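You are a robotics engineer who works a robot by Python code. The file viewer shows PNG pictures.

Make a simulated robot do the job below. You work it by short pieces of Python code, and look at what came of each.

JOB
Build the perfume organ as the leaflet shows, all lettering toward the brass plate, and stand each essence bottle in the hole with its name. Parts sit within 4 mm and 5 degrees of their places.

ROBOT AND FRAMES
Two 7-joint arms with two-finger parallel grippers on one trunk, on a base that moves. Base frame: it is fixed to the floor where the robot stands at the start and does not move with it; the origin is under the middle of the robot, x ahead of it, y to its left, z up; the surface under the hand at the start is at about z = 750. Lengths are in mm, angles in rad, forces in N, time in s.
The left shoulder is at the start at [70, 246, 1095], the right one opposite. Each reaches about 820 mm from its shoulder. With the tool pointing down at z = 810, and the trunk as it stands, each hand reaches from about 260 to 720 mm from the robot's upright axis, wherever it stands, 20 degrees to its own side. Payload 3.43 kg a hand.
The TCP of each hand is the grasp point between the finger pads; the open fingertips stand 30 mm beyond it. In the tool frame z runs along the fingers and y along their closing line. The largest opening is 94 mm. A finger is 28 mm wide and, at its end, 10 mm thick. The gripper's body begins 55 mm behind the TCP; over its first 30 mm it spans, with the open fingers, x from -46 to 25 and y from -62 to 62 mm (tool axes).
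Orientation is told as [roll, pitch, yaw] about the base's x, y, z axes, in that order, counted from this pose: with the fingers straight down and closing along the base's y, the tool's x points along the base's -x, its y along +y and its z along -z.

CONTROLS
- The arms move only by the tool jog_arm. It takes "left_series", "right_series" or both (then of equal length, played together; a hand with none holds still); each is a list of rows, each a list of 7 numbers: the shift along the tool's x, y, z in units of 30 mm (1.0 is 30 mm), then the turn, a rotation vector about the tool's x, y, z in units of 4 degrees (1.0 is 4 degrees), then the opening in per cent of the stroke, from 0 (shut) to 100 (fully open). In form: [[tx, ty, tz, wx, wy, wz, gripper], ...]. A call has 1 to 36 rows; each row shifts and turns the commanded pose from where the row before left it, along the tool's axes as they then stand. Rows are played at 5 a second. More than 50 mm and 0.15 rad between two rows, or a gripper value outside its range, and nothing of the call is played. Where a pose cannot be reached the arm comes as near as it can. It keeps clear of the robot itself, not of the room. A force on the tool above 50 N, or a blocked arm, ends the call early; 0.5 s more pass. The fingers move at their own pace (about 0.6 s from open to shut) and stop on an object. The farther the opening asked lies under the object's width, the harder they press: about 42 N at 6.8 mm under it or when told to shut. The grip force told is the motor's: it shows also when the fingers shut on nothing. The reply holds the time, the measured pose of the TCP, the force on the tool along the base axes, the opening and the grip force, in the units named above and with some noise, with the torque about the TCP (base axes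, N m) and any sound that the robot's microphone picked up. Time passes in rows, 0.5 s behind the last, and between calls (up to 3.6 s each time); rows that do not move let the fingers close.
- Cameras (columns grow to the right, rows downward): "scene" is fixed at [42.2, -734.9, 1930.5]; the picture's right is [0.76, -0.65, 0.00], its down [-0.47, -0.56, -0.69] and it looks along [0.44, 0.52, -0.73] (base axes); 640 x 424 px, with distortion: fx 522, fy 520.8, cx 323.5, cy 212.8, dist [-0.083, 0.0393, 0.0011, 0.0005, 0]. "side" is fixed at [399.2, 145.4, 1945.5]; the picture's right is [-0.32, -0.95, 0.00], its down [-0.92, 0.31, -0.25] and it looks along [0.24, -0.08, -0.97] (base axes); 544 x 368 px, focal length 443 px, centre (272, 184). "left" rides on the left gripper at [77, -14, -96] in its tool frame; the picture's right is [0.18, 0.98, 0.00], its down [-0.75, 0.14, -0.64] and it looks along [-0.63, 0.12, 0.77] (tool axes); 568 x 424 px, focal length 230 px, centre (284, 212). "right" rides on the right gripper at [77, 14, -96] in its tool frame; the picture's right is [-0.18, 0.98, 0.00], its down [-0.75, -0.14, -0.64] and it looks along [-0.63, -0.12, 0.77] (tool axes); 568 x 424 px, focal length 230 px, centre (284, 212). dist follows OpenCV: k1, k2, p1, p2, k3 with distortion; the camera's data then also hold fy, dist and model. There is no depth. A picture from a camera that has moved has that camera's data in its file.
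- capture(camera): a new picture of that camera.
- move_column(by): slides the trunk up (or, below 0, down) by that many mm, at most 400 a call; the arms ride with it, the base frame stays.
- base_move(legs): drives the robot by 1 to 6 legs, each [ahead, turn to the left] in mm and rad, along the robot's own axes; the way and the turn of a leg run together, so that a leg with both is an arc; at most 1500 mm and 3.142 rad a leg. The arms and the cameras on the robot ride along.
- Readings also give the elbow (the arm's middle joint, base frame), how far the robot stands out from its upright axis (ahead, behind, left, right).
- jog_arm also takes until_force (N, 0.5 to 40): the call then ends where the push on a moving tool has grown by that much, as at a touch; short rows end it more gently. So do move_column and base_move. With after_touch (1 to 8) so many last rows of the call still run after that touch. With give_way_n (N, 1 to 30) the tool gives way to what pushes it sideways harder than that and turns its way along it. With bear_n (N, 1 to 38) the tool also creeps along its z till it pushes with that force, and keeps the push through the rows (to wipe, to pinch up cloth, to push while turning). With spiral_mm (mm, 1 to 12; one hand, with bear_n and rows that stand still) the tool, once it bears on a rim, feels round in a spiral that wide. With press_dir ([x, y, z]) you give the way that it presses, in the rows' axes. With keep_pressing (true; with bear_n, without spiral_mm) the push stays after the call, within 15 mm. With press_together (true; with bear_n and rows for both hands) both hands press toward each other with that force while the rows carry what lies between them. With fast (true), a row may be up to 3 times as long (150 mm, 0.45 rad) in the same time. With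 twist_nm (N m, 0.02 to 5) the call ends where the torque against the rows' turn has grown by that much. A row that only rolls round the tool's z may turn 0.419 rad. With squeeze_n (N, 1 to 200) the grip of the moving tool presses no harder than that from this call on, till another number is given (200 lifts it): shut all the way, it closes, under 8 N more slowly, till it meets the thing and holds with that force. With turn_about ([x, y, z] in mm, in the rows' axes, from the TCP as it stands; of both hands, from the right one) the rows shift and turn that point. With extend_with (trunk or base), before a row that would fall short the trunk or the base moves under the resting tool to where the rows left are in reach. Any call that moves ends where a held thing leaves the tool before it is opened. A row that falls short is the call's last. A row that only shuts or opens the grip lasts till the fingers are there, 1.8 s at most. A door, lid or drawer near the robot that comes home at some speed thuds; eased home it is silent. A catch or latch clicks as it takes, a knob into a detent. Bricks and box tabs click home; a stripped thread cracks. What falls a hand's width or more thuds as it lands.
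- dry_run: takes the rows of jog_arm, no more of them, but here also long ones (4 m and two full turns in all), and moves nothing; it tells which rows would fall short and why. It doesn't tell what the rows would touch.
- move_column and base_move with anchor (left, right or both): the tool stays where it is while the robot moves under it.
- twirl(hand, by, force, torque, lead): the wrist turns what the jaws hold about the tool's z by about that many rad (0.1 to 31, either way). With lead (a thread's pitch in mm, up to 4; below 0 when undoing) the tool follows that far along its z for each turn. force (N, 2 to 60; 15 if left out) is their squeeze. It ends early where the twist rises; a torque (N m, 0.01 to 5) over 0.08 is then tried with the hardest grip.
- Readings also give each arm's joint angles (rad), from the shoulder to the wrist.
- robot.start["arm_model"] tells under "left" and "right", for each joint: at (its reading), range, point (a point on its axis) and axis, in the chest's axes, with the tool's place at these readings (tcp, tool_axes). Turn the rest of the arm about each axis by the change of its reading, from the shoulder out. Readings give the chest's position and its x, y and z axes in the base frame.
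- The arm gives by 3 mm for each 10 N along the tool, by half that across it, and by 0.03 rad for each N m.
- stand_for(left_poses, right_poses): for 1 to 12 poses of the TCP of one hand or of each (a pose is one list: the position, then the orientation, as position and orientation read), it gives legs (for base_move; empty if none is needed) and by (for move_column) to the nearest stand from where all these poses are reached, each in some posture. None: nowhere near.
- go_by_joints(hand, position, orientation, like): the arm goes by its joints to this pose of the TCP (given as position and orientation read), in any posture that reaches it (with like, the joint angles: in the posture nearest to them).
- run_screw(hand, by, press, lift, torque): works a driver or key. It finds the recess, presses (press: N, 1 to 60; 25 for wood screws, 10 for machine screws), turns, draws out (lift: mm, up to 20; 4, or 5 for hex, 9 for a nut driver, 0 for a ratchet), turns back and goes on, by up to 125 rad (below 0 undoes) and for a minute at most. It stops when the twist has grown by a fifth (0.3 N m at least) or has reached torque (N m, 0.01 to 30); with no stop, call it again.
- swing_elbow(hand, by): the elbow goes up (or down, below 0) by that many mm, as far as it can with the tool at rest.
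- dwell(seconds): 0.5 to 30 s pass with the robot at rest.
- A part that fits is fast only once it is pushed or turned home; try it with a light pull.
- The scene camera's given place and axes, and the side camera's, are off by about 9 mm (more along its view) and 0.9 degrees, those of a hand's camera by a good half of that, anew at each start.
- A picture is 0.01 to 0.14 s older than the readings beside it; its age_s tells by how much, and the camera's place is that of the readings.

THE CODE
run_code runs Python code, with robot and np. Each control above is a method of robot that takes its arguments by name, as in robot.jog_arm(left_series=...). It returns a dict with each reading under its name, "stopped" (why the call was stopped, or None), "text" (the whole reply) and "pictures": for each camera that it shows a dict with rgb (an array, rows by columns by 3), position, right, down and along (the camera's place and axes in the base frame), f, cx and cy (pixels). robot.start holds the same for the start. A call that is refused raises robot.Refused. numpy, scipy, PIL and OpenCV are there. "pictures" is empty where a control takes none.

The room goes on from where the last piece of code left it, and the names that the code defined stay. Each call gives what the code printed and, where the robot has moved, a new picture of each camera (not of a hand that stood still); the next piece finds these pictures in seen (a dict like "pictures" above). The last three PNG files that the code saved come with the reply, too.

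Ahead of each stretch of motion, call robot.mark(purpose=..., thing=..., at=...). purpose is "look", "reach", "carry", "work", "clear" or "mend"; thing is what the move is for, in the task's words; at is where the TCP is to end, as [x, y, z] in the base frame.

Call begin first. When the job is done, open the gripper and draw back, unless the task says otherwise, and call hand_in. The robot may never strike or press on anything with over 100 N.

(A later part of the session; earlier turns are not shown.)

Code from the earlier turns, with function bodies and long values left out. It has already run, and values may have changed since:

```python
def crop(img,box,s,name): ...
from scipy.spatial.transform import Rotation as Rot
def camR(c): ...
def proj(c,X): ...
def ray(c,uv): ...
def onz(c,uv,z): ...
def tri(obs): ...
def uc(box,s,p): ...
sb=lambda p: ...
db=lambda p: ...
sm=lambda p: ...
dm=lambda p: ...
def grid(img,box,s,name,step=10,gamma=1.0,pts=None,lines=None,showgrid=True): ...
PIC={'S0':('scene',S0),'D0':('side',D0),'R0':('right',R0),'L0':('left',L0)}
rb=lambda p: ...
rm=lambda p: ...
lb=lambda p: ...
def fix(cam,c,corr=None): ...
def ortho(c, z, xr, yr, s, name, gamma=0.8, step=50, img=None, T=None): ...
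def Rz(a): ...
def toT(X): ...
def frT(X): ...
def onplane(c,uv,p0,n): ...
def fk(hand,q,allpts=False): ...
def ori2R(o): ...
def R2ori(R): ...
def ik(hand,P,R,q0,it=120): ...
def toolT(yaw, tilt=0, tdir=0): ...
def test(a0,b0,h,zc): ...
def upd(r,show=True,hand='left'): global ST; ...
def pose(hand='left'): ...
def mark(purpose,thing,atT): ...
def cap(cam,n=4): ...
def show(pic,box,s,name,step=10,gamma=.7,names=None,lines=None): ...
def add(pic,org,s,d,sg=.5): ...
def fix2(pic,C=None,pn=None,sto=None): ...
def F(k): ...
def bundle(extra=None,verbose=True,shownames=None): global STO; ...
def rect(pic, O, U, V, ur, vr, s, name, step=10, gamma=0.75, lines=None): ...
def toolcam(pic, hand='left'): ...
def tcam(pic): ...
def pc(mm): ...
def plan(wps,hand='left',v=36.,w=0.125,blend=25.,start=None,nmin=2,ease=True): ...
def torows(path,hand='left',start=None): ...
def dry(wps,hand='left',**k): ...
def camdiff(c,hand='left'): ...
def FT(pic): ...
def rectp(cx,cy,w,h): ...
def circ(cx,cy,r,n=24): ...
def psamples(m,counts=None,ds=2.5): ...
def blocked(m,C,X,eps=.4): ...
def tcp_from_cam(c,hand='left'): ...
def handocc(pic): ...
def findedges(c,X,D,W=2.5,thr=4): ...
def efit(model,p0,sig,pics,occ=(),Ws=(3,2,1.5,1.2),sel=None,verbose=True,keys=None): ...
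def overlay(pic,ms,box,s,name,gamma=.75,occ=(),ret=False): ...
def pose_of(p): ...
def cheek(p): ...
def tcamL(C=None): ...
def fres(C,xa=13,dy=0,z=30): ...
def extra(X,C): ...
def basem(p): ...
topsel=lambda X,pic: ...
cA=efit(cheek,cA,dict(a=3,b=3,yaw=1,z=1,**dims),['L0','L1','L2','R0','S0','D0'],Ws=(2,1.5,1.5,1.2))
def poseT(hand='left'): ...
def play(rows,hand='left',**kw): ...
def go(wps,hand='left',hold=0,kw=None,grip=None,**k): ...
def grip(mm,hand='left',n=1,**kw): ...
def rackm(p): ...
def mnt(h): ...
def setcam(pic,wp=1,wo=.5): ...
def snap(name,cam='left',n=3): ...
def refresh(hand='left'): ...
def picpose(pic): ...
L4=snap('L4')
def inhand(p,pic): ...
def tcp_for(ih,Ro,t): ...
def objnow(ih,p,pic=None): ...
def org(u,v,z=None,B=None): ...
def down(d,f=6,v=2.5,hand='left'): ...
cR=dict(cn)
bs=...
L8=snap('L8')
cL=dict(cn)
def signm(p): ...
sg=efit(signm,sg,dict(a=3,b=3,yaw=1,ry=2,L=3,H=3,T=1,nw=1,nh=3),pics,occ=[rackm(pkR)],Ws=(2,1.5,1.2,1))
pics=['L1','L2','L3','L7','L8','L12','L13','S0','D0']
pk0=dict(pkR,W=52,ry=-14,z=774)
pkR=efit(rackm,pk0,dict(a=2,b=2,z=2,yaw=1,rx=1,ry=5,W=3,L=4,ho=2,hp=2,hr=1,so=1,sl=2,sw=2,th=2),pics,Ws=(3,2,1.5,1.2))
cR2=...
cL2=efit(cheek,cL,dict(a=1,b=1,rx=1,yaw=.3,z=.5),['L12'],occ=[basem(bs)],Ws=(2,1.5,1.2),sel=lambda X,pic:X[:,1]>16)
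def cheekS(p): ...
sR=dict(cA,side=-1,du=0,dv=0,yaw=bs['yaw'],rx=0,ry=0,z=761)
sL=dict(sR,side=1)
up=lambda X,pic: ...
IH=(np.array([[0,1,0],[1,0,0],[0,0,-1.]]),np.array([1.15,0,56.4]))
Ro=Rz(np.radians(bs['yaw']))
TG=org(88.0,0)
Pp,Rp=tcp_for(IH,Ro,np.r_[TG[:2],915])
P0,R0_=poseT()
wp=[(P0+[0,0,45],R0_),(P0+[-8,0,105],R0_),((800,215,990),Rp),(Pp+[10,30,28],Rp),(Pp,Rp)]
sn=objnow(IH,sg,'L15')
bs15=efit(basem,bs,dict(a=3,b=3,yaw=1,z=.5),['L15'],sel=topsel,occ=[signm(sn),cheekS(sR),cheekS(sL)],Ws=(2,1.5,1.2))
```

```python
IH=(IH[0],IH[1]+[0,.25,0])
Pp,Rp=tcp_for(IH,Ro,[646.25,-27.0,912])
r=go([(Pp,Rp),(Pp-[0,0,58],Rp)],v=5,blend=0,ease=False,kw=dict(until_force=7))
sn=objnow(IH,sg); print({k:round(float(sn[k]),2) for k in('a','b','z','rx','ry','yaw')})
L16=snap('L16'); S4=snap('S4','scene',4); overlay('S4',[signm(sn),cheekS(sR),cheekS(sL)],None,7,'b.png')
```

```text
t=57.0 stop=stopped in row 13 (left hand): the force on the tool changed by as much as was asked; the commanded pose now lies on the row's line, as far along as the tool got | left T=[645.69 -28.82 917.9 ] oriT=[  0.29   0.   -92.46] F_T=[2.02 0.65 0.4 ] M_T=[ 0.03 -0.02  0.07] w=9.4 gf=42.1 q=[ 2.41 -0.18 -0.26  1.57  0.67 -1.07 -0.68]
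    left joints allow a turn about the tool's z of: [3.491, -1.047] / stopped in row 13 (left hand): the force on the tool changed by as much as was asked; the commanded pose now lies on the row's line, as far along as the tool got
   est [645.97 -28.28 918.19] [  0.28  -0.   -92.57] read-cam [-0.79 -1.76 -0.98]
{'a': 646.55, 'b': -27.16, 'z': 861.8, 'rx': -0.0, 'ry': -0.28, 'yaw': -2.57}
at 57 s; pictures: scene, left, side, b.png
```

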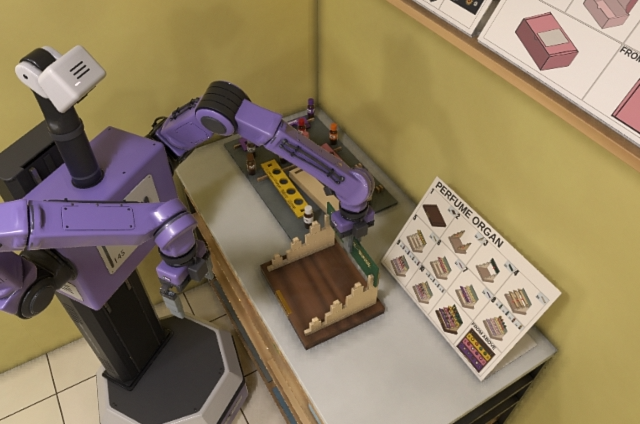

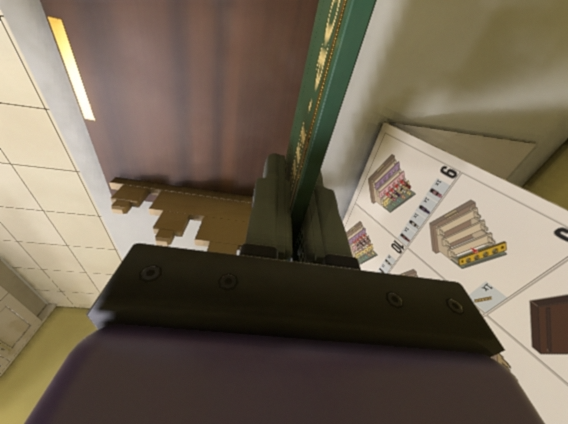

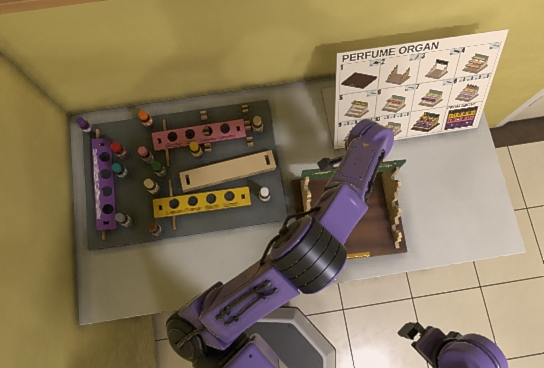

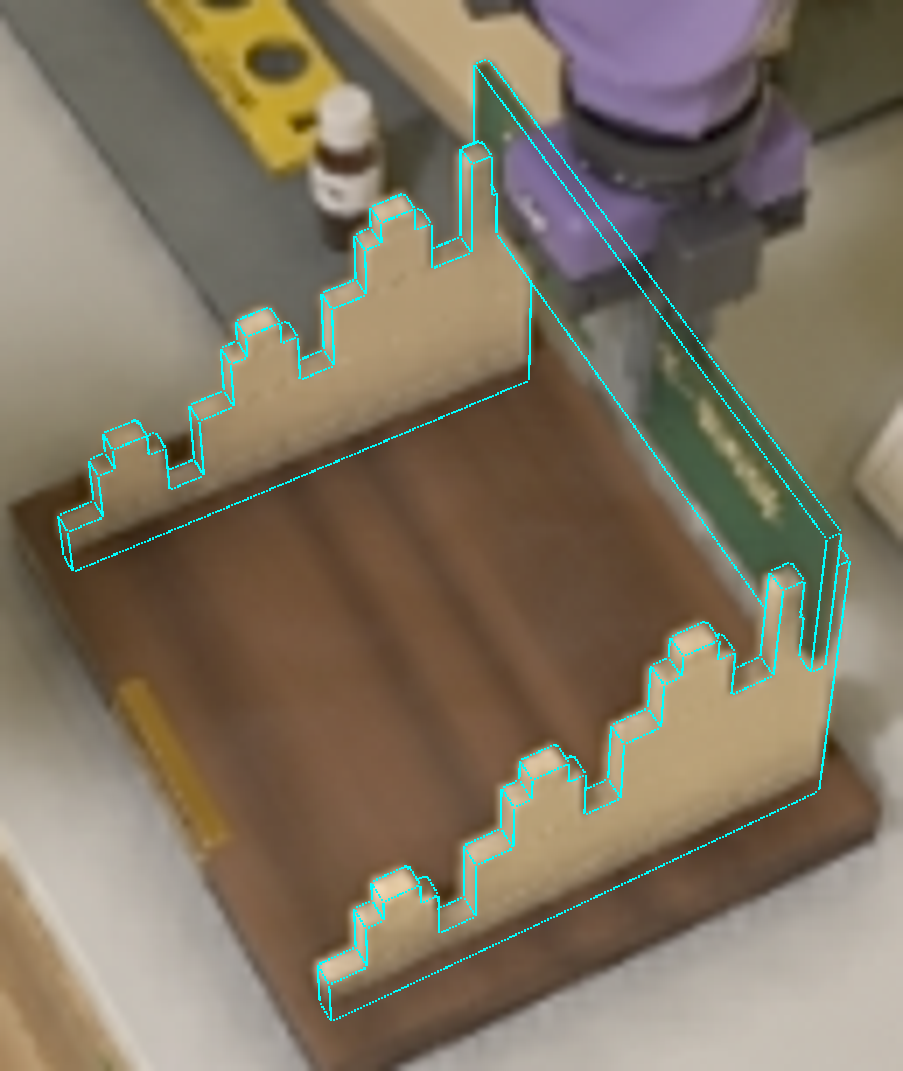

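```python
sgF=dict(sn)
c=tcamL()
for uv in[(281.5,155.5),(265,156),(262.5,170),(262,177),(254,178),(250,200),(241.3,240),(241,242),(237,252),(286,180),(288,250),(307.5,159.3),(321,163),(326,183),(336.5,190.5),(343,217),(356,257),(358,259),(304,184)]:
    X=onplane(c,uv,[13.3,0,0],np.array([1.,0,0])); print(uv,'off face',round(abs(X[1])-6.2,1),'z',round(X[2],1))
sh=dict(a=730.4,b=279.9,z=785.6,yaw=5.75,rx=0,ry=0,W=54,L=260,th=8,so=0,sp=224,sl=29,sw=10)
pics=['L1','L2','L3','L7','L8','L12','L13','S0','D0']
sh=efit(rackm,sh,dict(a=2,b=2,z=2,yaw=1,rx=1,ry=1,W=3,L=4,so=1,sl=2,sw=2),pics,sel=topsel,Ws=(3,2,1.5,1.2))
Rsh,tsh=pose_of(sh)
rect('L8',tsh+Rsh@[0,130,0],Rsh@[1,0,0],[0,0,1],(-40,40),(-40,6),12,'a.png',gamma=.6,step=4)
rect('L13',tsh+Rsh@[sh['W']/2,0,0],Rsh@[0,1,0],[0,0,1],(-135,40),(-40,6),7,'b.png',gamma=.6,step=8)
grid(L8['rgb'],(0,0,200,110),6,'c.png',gamma=.6)
```

```text
(281.5, 155.5) off face 1.2 z 29.4
(265, 156) off face 10.7 z 25.2
(262.5, 170) off face 10.9 z 9.3
(262, 177) off face 10.7 z 2.5
(254, 178) off face 14.4 z 0.4
(250, 200) off face 14.3 z -17.2
(241.3, 240) off face 14.6 z -40.4
(241, 242) off face 14.6 z -41.3
(237, 252) off face 15.3 z -45.9
(286, 180) off face -1.4 z 3.4
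(288, 250) off face -1.9 z -42.2
(307.5, 159.3) off face 2.2 z 30.5
(321, 163) off face 10.4 z 28.8
(326, 183) off face 10.4 z 6.9
(336.5, 190.5) off face 15.1 z 1.3
(343, 217) off face 14.4 z -19.3
(356, 257) off face 14.9 z -41.4
(358, 259) off face 15.5 z -42.2
(304, 184) off face -1.8 z 2.4
a=730.65(0.03) b=279.56(0.06) z=785.75(0.05) yaw=5.67(0.02) rx=-0.01(0.03) ry=-0.04(0.09) W=50.49(0.05) L=260.11(0.16) so=0.14(0.14) sl=28.75(0.27) sw=9.76(0.13) | [('L1', 217, 0.33), ('L2', 168, 0.14), ('L3', 198, 0.17), ('L7', 114, 0.57), ('L8', 81, 0.17), ('L12', 185, 0.18), ('L13', 80, 0.19), ('S0', 303, 0.1), ('D0', 304, 0.03)]
at 57 s; pictures: a.png, b.png, c.png
```

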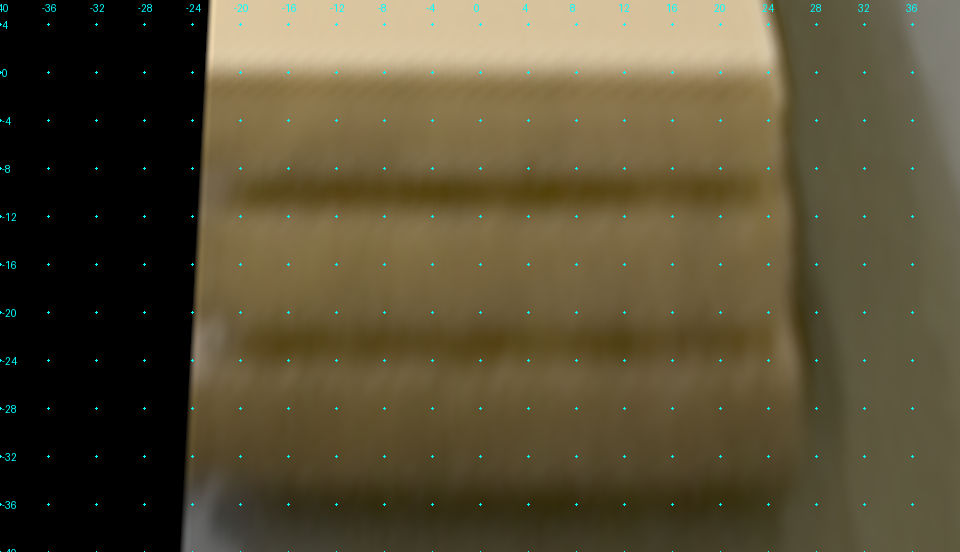

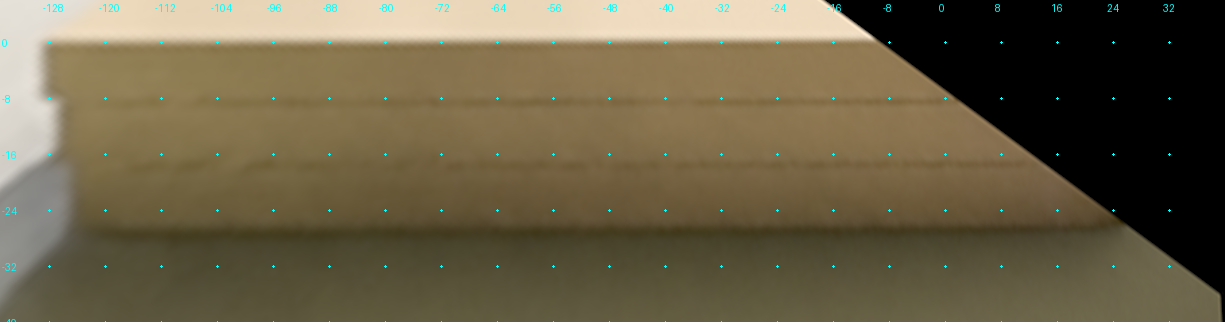

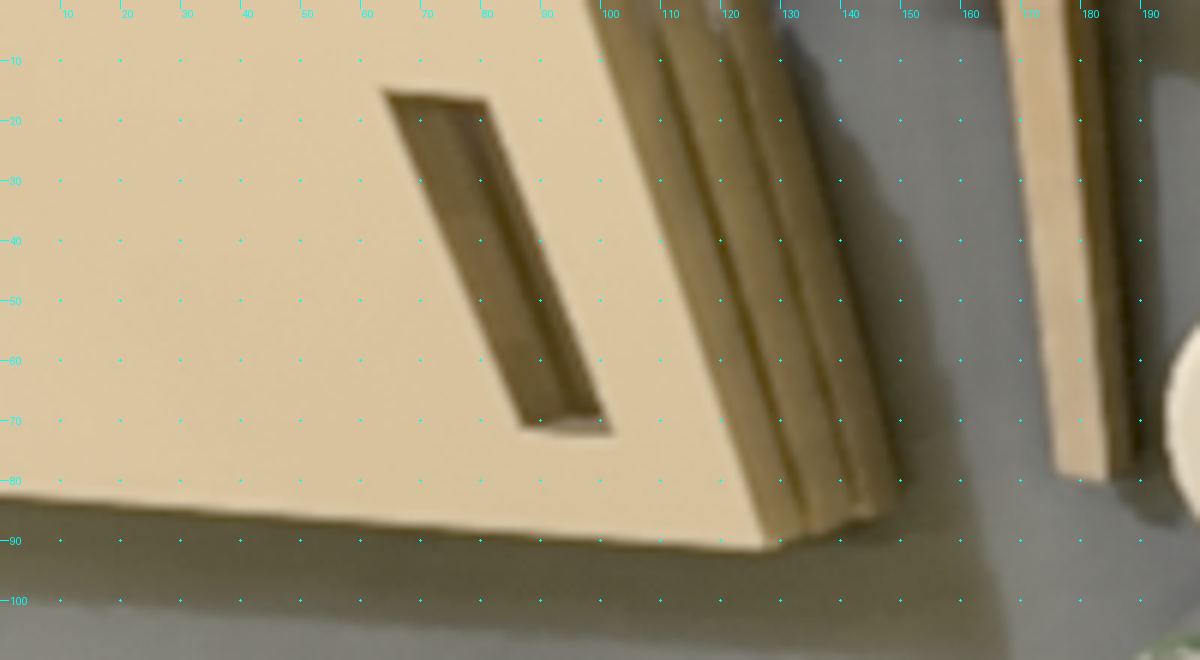

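```python
sh.update(th=9)
P0,R0_=poseT()
mark('clear','green sign',P0+[0,0,70])
r=grip(28)
Rg=toolT(sh['yaw']-90); Pg=np.array([sh['a'],sh['b'],809.2])
wp=[(P0+[0,0,72],R0_,28),((690,130,985),Rg,50),(Pg+[0,-20,120],Rg,62),(Pg+[0,0,52],Rg,62)]
dry(wp)
mark('reach','first shelf',Pg)
r=go(wp,v=38,blend=30,hold=1)
L17=snap('L17'); sh17=efit(rackm,sh,dict(a=2,b=2,yaw=1,z=.5),['L17'],sel=topsel,Ws=(3,2,1.5,1.2))
overlay('L17',[rackm(sh17)],(130,0,460,280),3.6,'a.png')
```

```text
t=57.7 stop=None | left T=[645.69 -28.82 917.6 ] oriT=[  0.17   0.11 -92.46] F_T=[ 0.06  0.21 -0.2 ] M_T=[-0.    0.01 -0.01] w=27.4 gf=0.0 q=[ 2.41 -0.18 -0.26  1.57  0.67 -1.07 -0.68]
    left joints allow a turn about the tool's z of: [3.491, -1.047]
   est [645.97 -28.24 917.89] [  0.22   0.06 -92.57] read-cam [-0.87 -1.8  -1.06]
dry 15 every row is in reach
t=61.0 stop=None | left T=[729.56 280.53 859.7 ] oriT=[ -0.23  -0.11 -84.38] F_T=[ 0.07 -0.39  0.  ] M_T=[0.01 0.01 0.01] w=61.6 gf=0.1 q=[ 2.62  0.34 -0.72  1.98  0.39 -0.67 -1.29]
    left joints allow a turn about the tool's z of: [2.443, -4.712]
   est [729.3  280.61 859.69] [ -0.23  -0.18 -84.33] read-cam [ 0.82 -0.15 -0.06]
a=730.38(0.06) b=279.68(0.35) yaw=5.70(0.04) z=784.97(0.23) | [('L17', 171, 0.06)]
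at 61 s; pictures: scene, left, side, a.png
```

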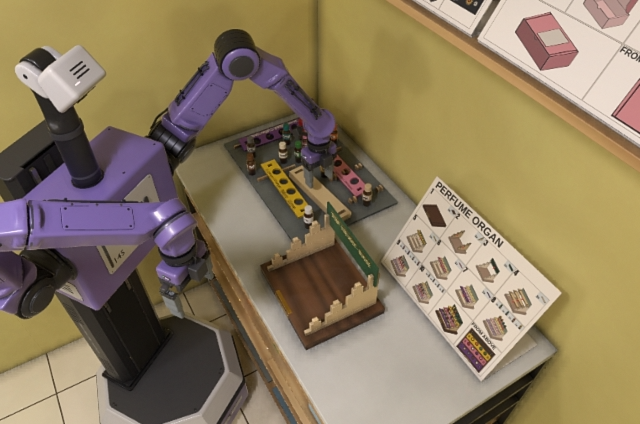

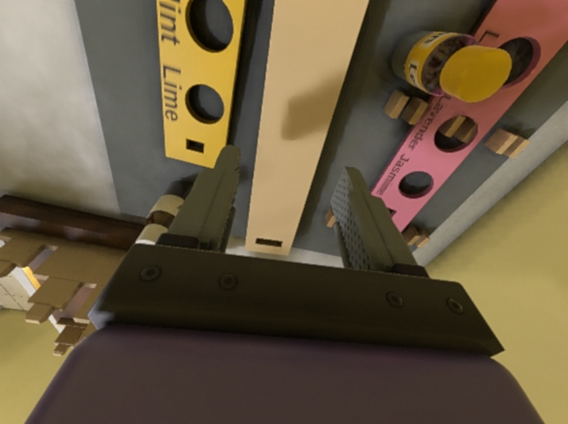

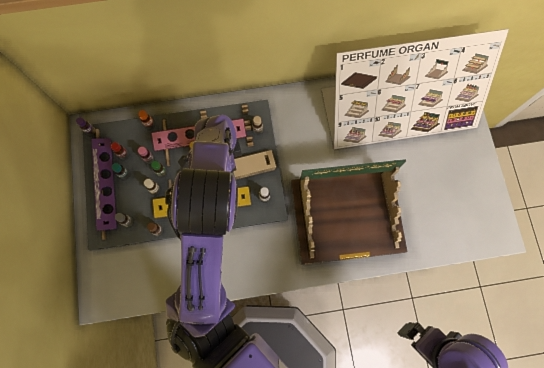

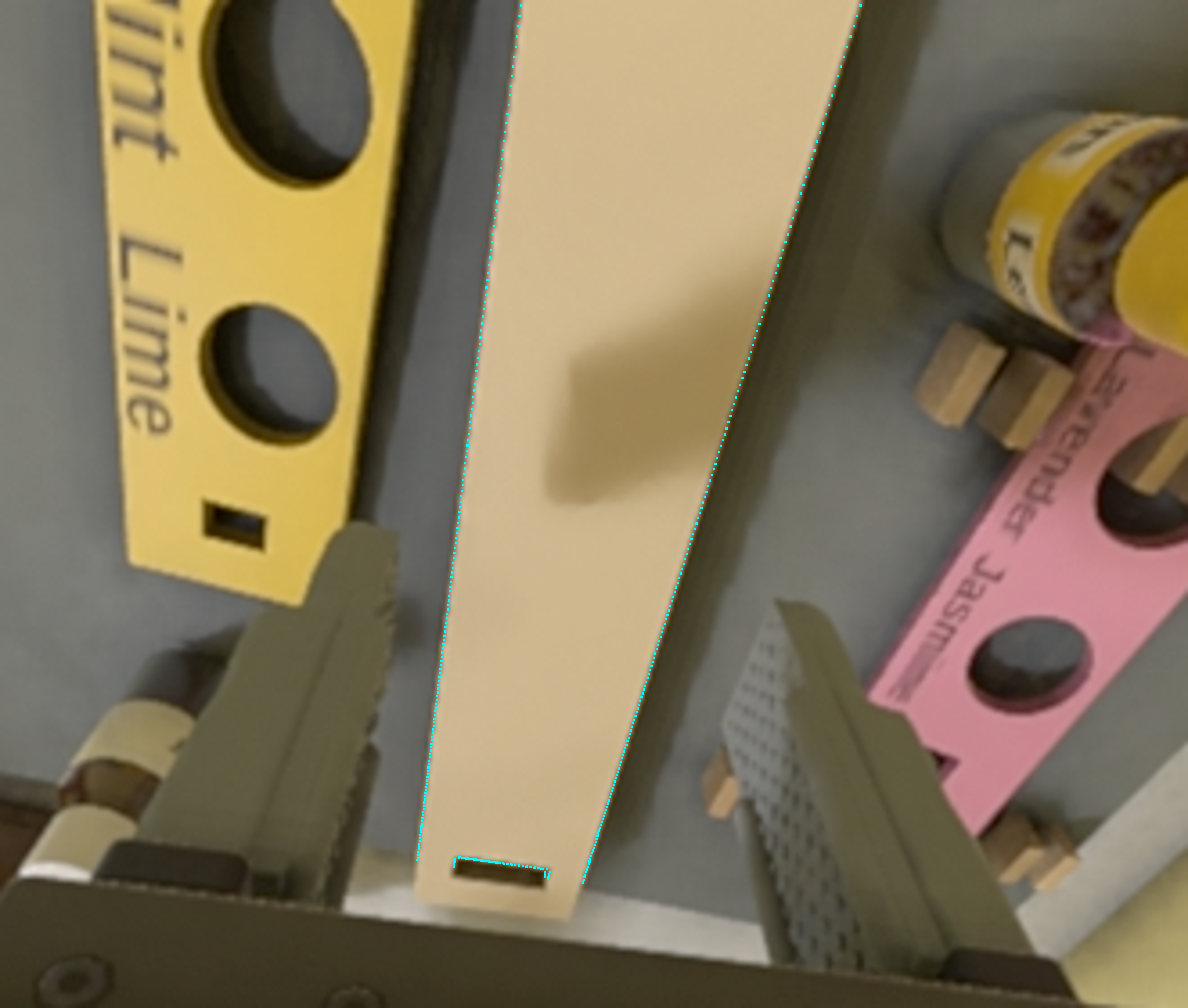

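```python
def handocc(pic):
    cam,c=PIC[pic]
    if cam not in('left','right'): return []
    P,R=tcp_from_cam(c,cam); w=c.get('w',94)/2; o=[]
    for s in(-1,1):
        o.append(dict(loops=[rectp(0,s*(w+5.3),31,13.5)],z0=0,z1=31.5,R=R,t=P)); o.append(dict(loops=[rectp(0,s*(w+6.5),32,20)],z0=-60,z1=4,R=R,t=P))
    o.append(dict(loops=[rectp(-10,0,73,97)],z0=-85,z1=-55,R=R,t=P)); return o
def pp(p): return {k:round(float(p[k]),2) for k in('a','b','z','rx','ry','yaw')}
sh17=efit(rackm,sh,dict(a=2,b=2,yaw=1,z=.3),['L17'],sel=topsel,Ws=(2,1.5,1.2))
Pg=np.array([sh17['a'],279.6,809.0]); Rg=toolT(5.7-90)
r=go([(Pg,Rg,60)],v=20,hold=1)
L18=snap('L18'); sh18=efit(rackm,sh,dict(a=2,yaw=1,z=2),['L18'],sel=topsel,Ws=(3,2,1.5,1.2)); ih=inhand(sh18,'L18'); print(ih[1])
if abs(ih[1][1])<1.5 and 22.2<ih[1][2]<25.5:
    r=grip(0); L19=snap('L19'); sh19=efit(rackm,sh18,dict(a=2,yaw=1,z=2),['L19'],sel=topsel,Ws=(2,1.5,1.2)); print(inhand(sh19,'L19'))
    overlay('L19',[rackm(sh19)],(160,0,440,280),3.6,'a.png')
```

```text
a=730.35(0.06) b=279.96(0.33) yaw=5.69(0.03) z=784.98(0.23) | [('L17', 200, 0.09)]
t=62.3 stop=None | left T=[731.35 278.4  809.8 ] oriT=[  0.     0.4  -84.15] F_T=[-0.46 -0.28 -0.4 ] M_T=[ 0.01  0.01 -0.01] w=60.5 gf=0.1 q=[ 2.49  0.42 -0.65  1.93  0.37 -0.54 -1.32]
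    left joints allow a turn about the tool's z of: [2.618, -4.712]
   est [731.58 278.87 809.87] [  0.09   0.37 -84.2 ] read-cam [-0.88 -1.49 -0.3 ]
a=731.42(0.04) yaw=5.77(0.04) z=784.92(0.14) | [('L18', 122, 0.06)]
[ 0.54 -0.14 24.96]
t=63.1 stop=None | left T=[731.05 278.35 809.9 ] oriT=[  0.     0.4  -84.15] F_T=[-0.43  0.13  2.8 ] M_T=[0.43 0.03 0.14] w=49.2 gf=41.6 q=[ 2.49  0.42 -0.65  1.94  0.37 -0.54 -1.32]
    left joints allow a turn about the tool's z of: [2.618, -4.712]
   est [731.3  278.82 810.01] [  0.11   0.36 -84.2 ] read-cam [-0.96 -1.48 -0.43]
a=731.62(0.06) yaw=5.82(0.05) z=784.96(0.16) | [('L19', 74, 0.07)]
(array([[ 0.  ,  1.  ,  0.01],
       [ 1.  , -0.  ,  0.  ],
       [ 0.  ,  0.01, -1.  ]]), array([ 0.55,  0.35, 25.06]))
at 63 s; pictures: scene, left, side, a.png
```

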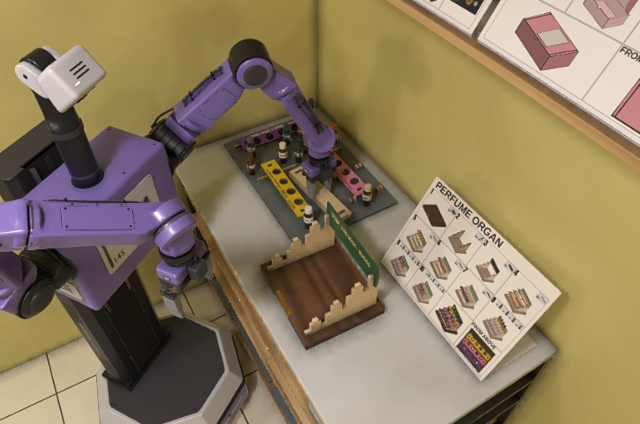

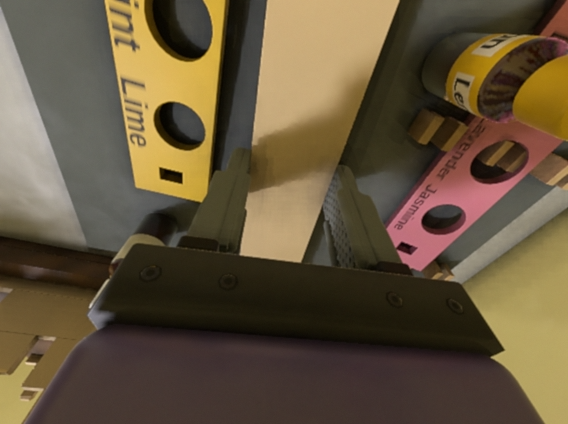

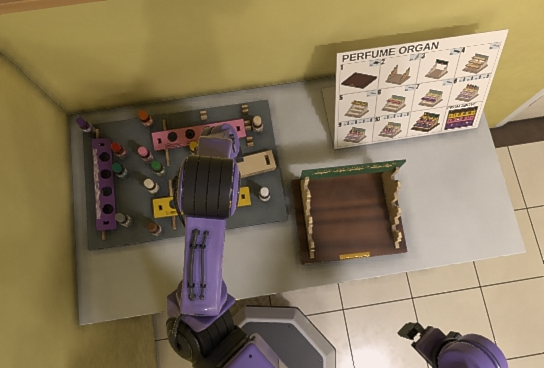

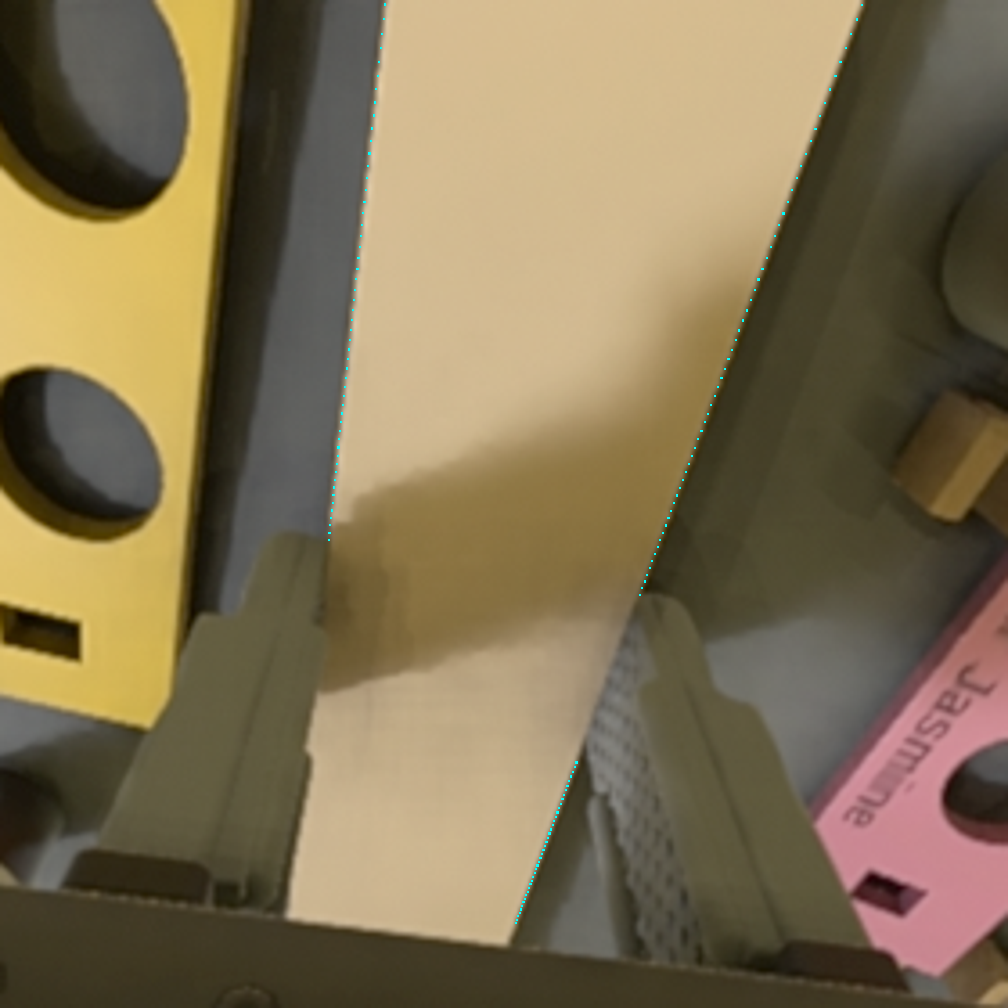

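```python
ye=dict(pkR,a=655,b=361.5,z=772,yaw=0,rx=1.7,ry=0)
pics=['L0','L1','L2','L3','L10','L11','L17','L18','D0','D2','S2']
ye=efit(rackm,ye,dict(a=2,b=2,z=2,yaw=1,rx=1,ry=3),pics,occ=[cheek(cA)],sel=topsel,Ws=(4,3,2,1.5))
ye=efit(rackm,ye,dict(a=2,b=2,z=2,yaw=1,rx=1,ry=3,W=1,hr=1,th=2,sl=1,sw=1),['L2','L3','L10','L11','L17','L18','D2','S2'],Ws=(2,1.5,1.2))
def reloc(pic,items,occ=(),sel=None):
    # offset of a picture's pose: mean of (fitted - known) over static parts
    out=[]
    for mod,p in items:
        q=efit(mod,p,dict(a=2,b=2,z=1),[pic],occ=occ,sel=sel,Ws=(2.5,1.5,1.2),verbose=False); out.append([q[k]-p[k] for k in 'abz'])
    print(pic,'seen minus known',np.array(out).tolist() and np.round(out,2).tolist()); return np.mean(out,0)
for p in['L17','L18','L19']: reloc(p,[(rackm,ye),(rackm,pkR)],occ=[rackm(sh)])
overlay('L18',[rackm(ye)],(90,0,250,220),5,'a.png')
```

```text
a=654.84(0.05) b=361.17(0.05) z=772.97(0.11) yaw=-0.12(0.04) rx=2.75(0.07) ry=-0.56(0.19) | [('L0', 154, 0.12), ('L1', 97, 0.36), ('L2', 184, 0.15), ('L3', 162, 0.22), ('L10', 68, 0.51), ('L11', 52, 0.71), ('L17', 148, 0.28), ('L18', 126, 0.8), ('D0', 363, 0.05), ('D2', 334, 0.09), ('S2', 283, 0.08)]
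a=654.84(0.05) b=361.29(0.04) z=772.89(0.13) yaw=-0.25(0.04) rx=2.55(0.08) ry=-0.82(0.19) W=50.14(0.06) hr=14.46(0.04) th=7.05(0.17) sl=14.75(0.15) sw=9.59(0.17) | [('L2', 259, 0.24), ('L3', 231, 0.22), ('L10', 95, 0.27), ('L11', 53, 0.4), ('L17', 186, 0.26), ('L18', 150, 0.2), ('D2', 509, 0.07), ('S2', 542, 0.08)]
L17 seen minus known [[-0.03, 0.45, -0.25], [-0.09, 0.3, -1.52]]
L18 seen minus known [[1.04, -0.09, 0.02], [1.38, -0.43, -1.27]]
L19 seen minus known [[1.15, -0.07, 0.17], [1.23, -0.32, -1.01]]
at 63 s; pictures: a.png
```

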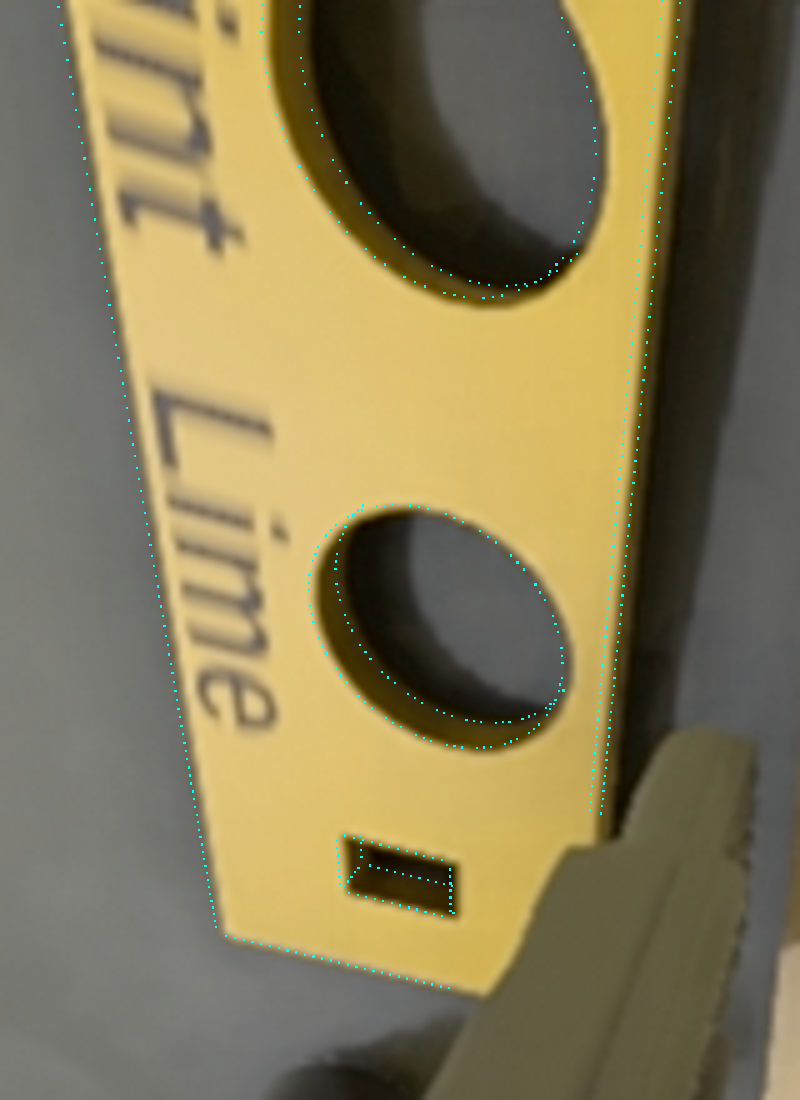

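```python
def shiftpic(pic,d):
    c=PIC[pic][1]; c['position']=c['position']-frT(d)
organ=lambda:[cheekS(sR),cheekS(sL),signm(sgF)]
for p in['L15','L16']:
    q=efit(basem,bs,dict(a=2,yaw=.1),[p],sel=lambda X,pic:(X[:,2]>-.01)&(np.abs(X[:,0])>114),occ=organ(),Ws=(2,1.5,1.2))
    q=efit(cheekS,sR,dict(du=1,rx=.5,pitch=.5,tw=1,nw=1,z=1),[p],sel=up,occ=[signm(sgF)],Ws=(2,1.5,1.2))
    print('  tenons',[round(q['c0']+q['du']+i*q['pitch'],2) for i in range(3)])
grid(L4['rgb'],(285,0,345,130),9,'b.png',gamma=1.2,showgrid=False)
IH=(np.array([[0,1,0],[1,0,0],[0,0,-1.]]),np.array([0.6,0.0,25.0]))
UT=[-73.0,-14.9,43.2]; ZS=[787.2,821.4,855.6]
Ro=Rz(np.radians(bs['yaw']))
def place_pose(i,ztop,du=0,dv=0): return tcp_for(IH,Ro,org(UT[i]+du,dv,ztop))
Pp,Rp=place_pose(0,ZS[0]+40+9+6); print(Pp)
P0,R0_=poseT()
wp=[(P0+[0,0,30],R0_),(P0+[-15,-5,85],R0_),((540,225,905),Rp),((484,130,900),Rp),(Pp+[0,25,30],Rp),(Pp,Rp)]
dry(wp)
mark('carry','first shelf onto the lowest tenons',place_pose(0,ZS[0]+9)[0])
r=go(wp,v=32,blend=25,hold=1)
L20=snap('L20'); sn=objnow(IH,sh,'L20'); print(pp(sn))
sn20=efit(rackm,sn,dict(a=1,yaw=.5,z=1,rx=.5),['L20'],sel=topsel,Ws=(2.5,1.5,1.2))
overlay('L20',[rackm(sn20),basem(bs)]+organ(),(140,0,568,280),3,'a.png',gamma=.7)
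```

```text
a=558.43(0.10) yaw=-2.17(0.09) | [('L15', 75, 0.13)]
du=0.23(0.28) rx=0.60(0.31) pitch=58.20(0.12) tw=27.52(0.22) nw=13.42(0.31) z=760.33(0.55) | [('L15', 305, 0.17)]
  tenons [-72.57, -14.37, 43.82]
a=558.80(0.08) yaw=-2.24(0.08) | [('L16', 75, 0.08)]
du=0.01(0.24) rx=-0.01(0.28) pitch=58.10(0.13) tw=27.32(0.22) nw=13.39(0.34) z=760.59(0.36) | [('L16', 214, 0.18)]
  tenons [-72.79, -14.68, 43.42]
[485.29 -21.14 867.2 ]
dry 18 left hand would fall short: row 9 (row 9: joint 1, 4 at its end (1 is at the shoulder); short by 29.0 mm and 0.017 rad; another posture of the arm reaches the last pose; with extend_with the robot looks for a place from which the rows are in reach)
t=65.7 stop=None | left T=[566.73 231.9  904.9 ] oriT=[ -0.23   0.06 -91.03] F_T=[-0.23 -1.05  0.  ] M_T=[-0.04 -0.02 -0.01] w=49.2 gf=42.0 q=[ 2.95 -0.05 -0.5   2.51  0.44 -0.59 -1.21]
    left hand out of reach, approached as far as the arm can: row 10 (row 10: joint 1, 4 at its end (1 is at the shoulder); short by 29.0 mm and 0.017 rad) / left joints allow a turn about the tool's z of: [1.745, -1.571]
   est [567.24 231.92 904.91] [ -0.26  -0.06 -91.03] read-cam [-1.62  0.14 -0.17]
{'a': 567.13, 'b': 232.5, 'z': 879.9, 'rx': -0.06, 'ry': 0.26, 'yaw': -1.03}
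a=567.72(0.18) yaw=-1.20(0.19) z=878.90(0.55) rx=-0.93(0.55) | [('L20', 74, 0.17)]
at 66 s; pictures: scene, left, side, b.png, a.png
```

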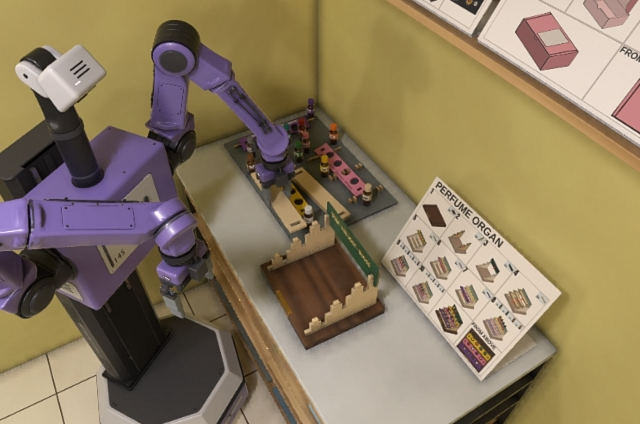

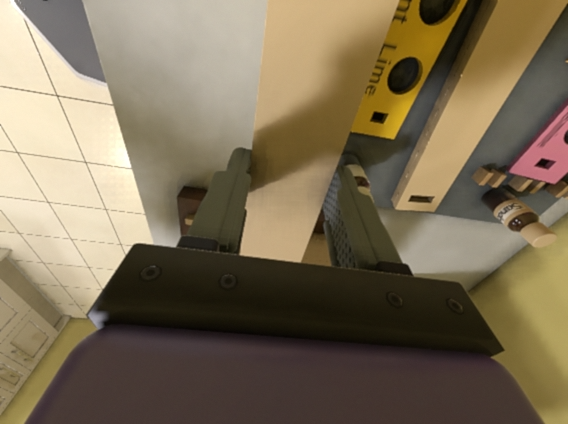

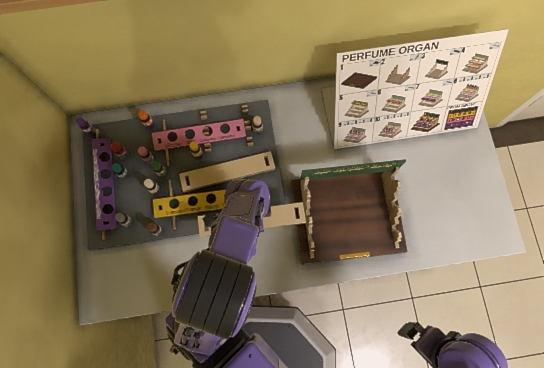

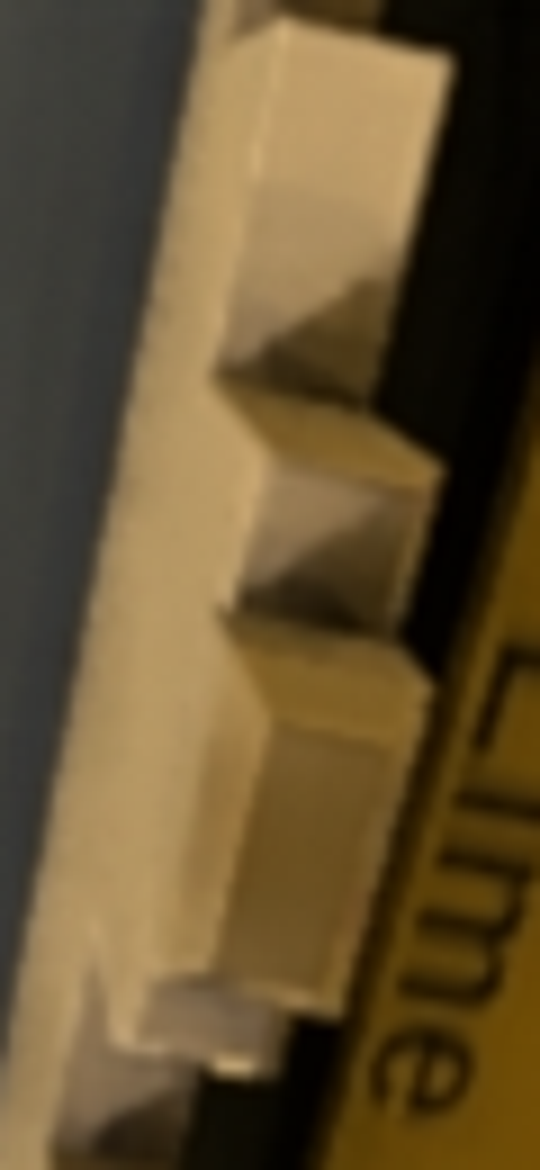

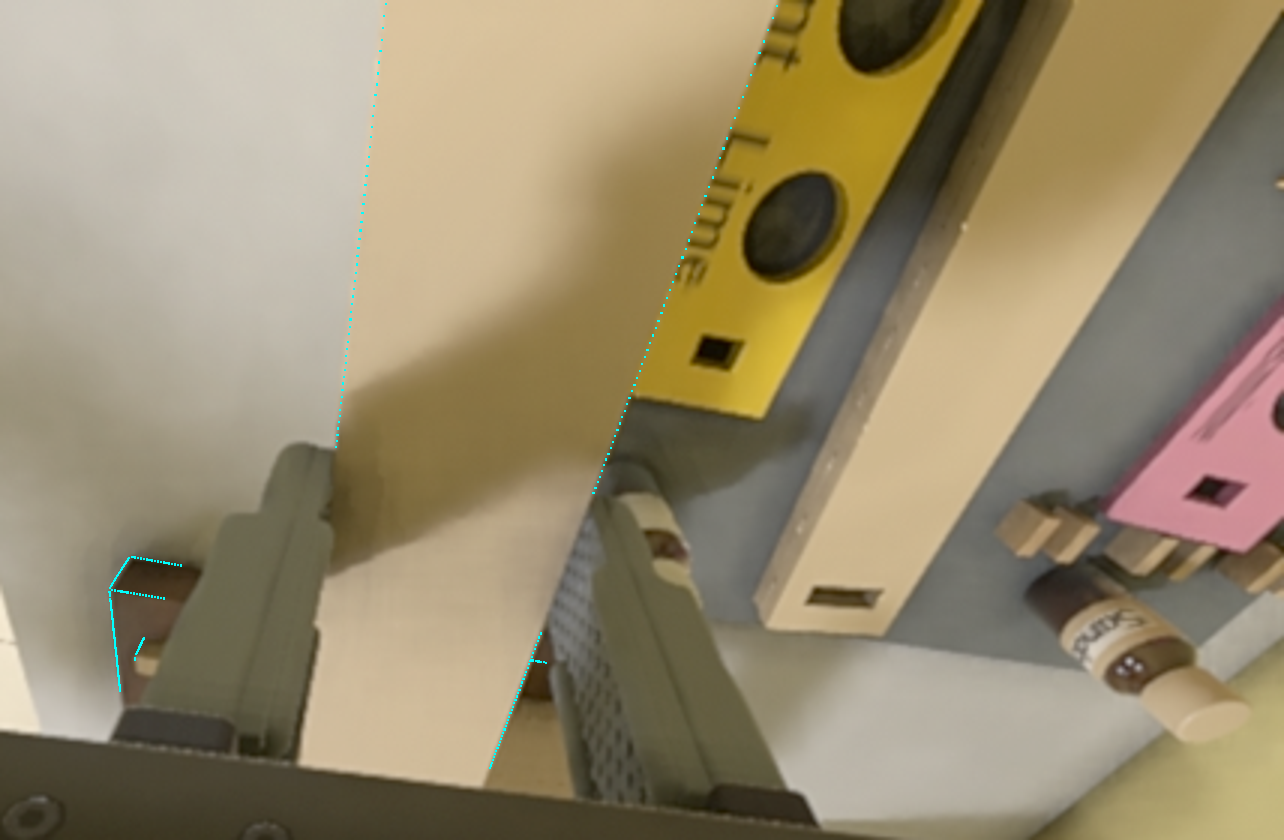

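```python
def dry(wps,hand='left',**k):
    rows=torows(plan(wps,hand,**k),hand)
    if len(rows)>36: rows=torows(plan(wps,hand,**dict(k,v=80,w=.25)),hand)
    r=robot.dry_run(**{hand+'_series':rows}); print('dry',len(rows),r['text']); return 'every row is in reach' in r['text']
def gos(wps,hand='left',hold=1,kw=None,**k):
    assert dry(wps,hand,**k),'not in reach'
    return go(wps,hand,hold=hold,kw=kw,**k)
sh.update(W=50.15)
for p in('L19','L20'):
    q=efit(rackm,objnow(IH,sh,p),dict(a=1,yaw=.5,z=2,rx=2),[p],sel=topsel,Ws=(2.5,1.5,1.2)); ih=inhand(q,p); print(ih[1],np.degrees(Rot.from_matrix(IH[0].T@ih[0]).as_rotvec()))
P0,R0_=poseT()
wp=[((566,212,938),Rp),((510,100,930),Rp),(Pp+[2,30,35],Rp),(Pp,Rp)]
r=gos(wp,v=32,blend=20)
L21=snap('L21'); S5=snap('S5','scene',4); sn=objnow(IH,sh,'L21'); print(pp(sn))
sn21=efit(rackm,sn,dict(a=1,yaw=.5,z=1,rx=.5),['L21'],sel=topsel,Ws=(2.5,1.5,1.2))
snS=efit(rackm,sn,dict(a=1,b=1,yaw=.5,z=1,rx=2),['S5'],sel=topsel,occ=handocc('L21'),Ws=(2,1.5,1.2))
overlay('L21',[rackm(sn21),basem(bs)]+organ(),(140,0,568,280),3,'a.png',gamma=.7); overlay('S5',[rackm(sn)]+organ(),None,7,'b.png')
```

```text
a=731.49(0.12) yaw=5.81(0.13) z=785.82(0.36) rx=-0.06(0.39) | [('L19', 74, 0.07)]
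[ 0.58  0.22 24.2 ] [-0.43  0.    0.01]
a=567.61(0.16) yaw=-1.21(0.17) z=879.73(0.48) rx=-0.99(0.50) | [('L20', 74, 0.16)]
[ 0.61  0.48 25.17] [-0.93  0.   -0.17]
dry 12 left hand would fall short: row 5, 6 (row 5: the arm would meet the robot's body; short by 21.0 mm and 0.0 rad; another posture of the arm reaches the last pose; with extend_with the robot looks for a place from which the rows are in reach)
Traceback (most recent call last):
  File "code48", line 14, in <module>
    r=gos(wp,v=32,blend=20)
  File "code48", line 7, in gos
    assert dry(wps,hand,**k),'not in reach'
           ~~~^^^^^^^^^^^^^^
AssertionError: not in reach
at 66 s; pictures: scene, side
```

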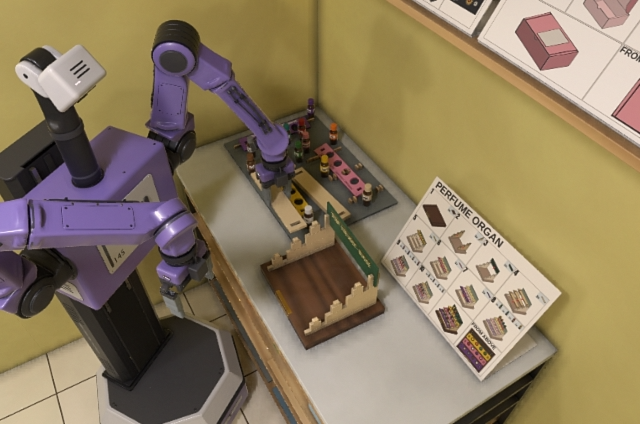

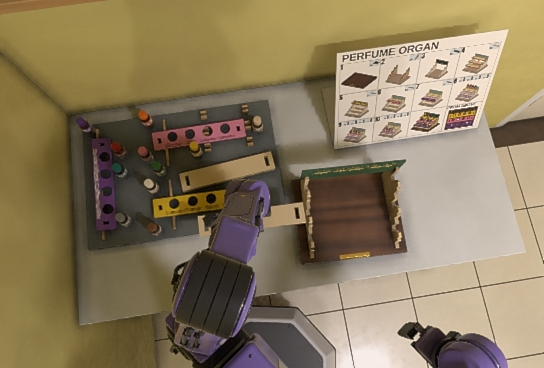

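```python
Pf=place_pose(0,ZS[0]+9)[0]
for wp in ([((572,212,938),Rp),((560,60,938),Rp),((500,-21,915),Rp),(Pp,Rp),(Pf,Rp)],
           [((572,212,938),Rp),((540,80,938),Rp),((495,-15,905),Rp),(Pp,Rp),(Pf,Rp)],
           [((590,200,938),Rp),((570,-21,938),Rp),((485,-21,900),Rp),(Pp,Rp),(Pf,Rp)]):
    dry(wp,v=32,blend=20)
```

```text
dry 15 every row is in reach
dry 14 every row is in reach
dry 16 every row is in reach
at 66 s; pictures: scene, side
```

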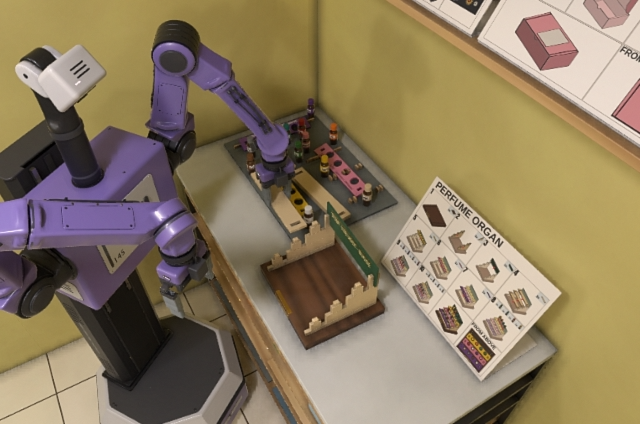

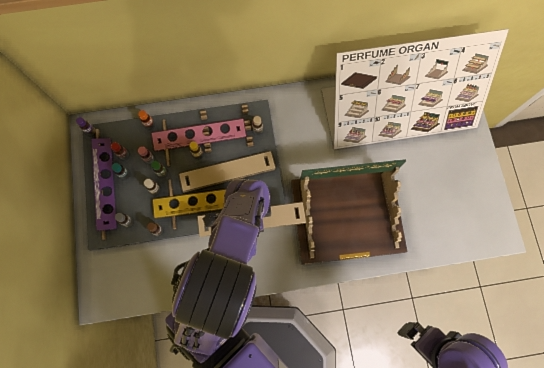

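```python
wp=[((568,216,938),Rp),((542,80,938),Rp),((493,-16,905),Rp),(Pp,Rp)]
r=gos(wp,v=32,blend=20)
L21=snap('L21'); S5=snap('S5','scene',4); sn=objnow(IH,sh,'L21'); print(pp(sn))
sn21=efit(rackm,sn,dict(a=1,yaw=.5,z=1,rx=.5),['L21'],sel=topsel,Ws=(2.5,1.5,1.2))
snS=efit(rackm,sn,dict(a=1,b=1,yaw=.5,z=1,rx=2),['S5'],sel=topsel,occ=handocc('L21'),Ws=(2,1.5,1.2))
overlay('L21',[rackm(sn21),basem(bs)]+organ(),(140,0,568,280),3,'a.png',gamma=.7); overlay('S5',[rackm(sn)]+organ(),None,7,'b.png')
```

```text
dry 13 every row is in reach
t=68.8 stop=None | left T=[485.14 -21.97 865.8 ] oriT=[  0.     0.06 -92.63] F_T=[-0.84 -0.45 -0.9 ] M_T=[-0.01 -0.   -0.02] w=49.2 gf=41.8 q=[ 2.57 -0.22  0.15  1.95  0.36 -0.69 -0.36]
    left joints allow a turn about the tool's z of: [3.84, -0.175]
   est [485.14 -21.75 865.91] [  0.01  -0.04 -92.61] read-cam [-0.05 -0.6  -0.49]
{'a': 485.17, 'b': -21.16, 'z': 840.91, 'rx': -0.04, 'ry': -0.01, 'yaw': -2.61}
a=485.60(0.12) yaw=-2.46(0.12) z=841.11(0.35) rx=-0.04(0.33) | [('L21', 73, 0.07)]
a=483.84(0.60) b=-19.58(0.98) yaw=-2.41(0.30) z=841.32(1.28) rx=-0.21(0.43) | [('S5', 200, 0.15)]
at 69 s; pictures: scene, left, side, a.png, b.png
```

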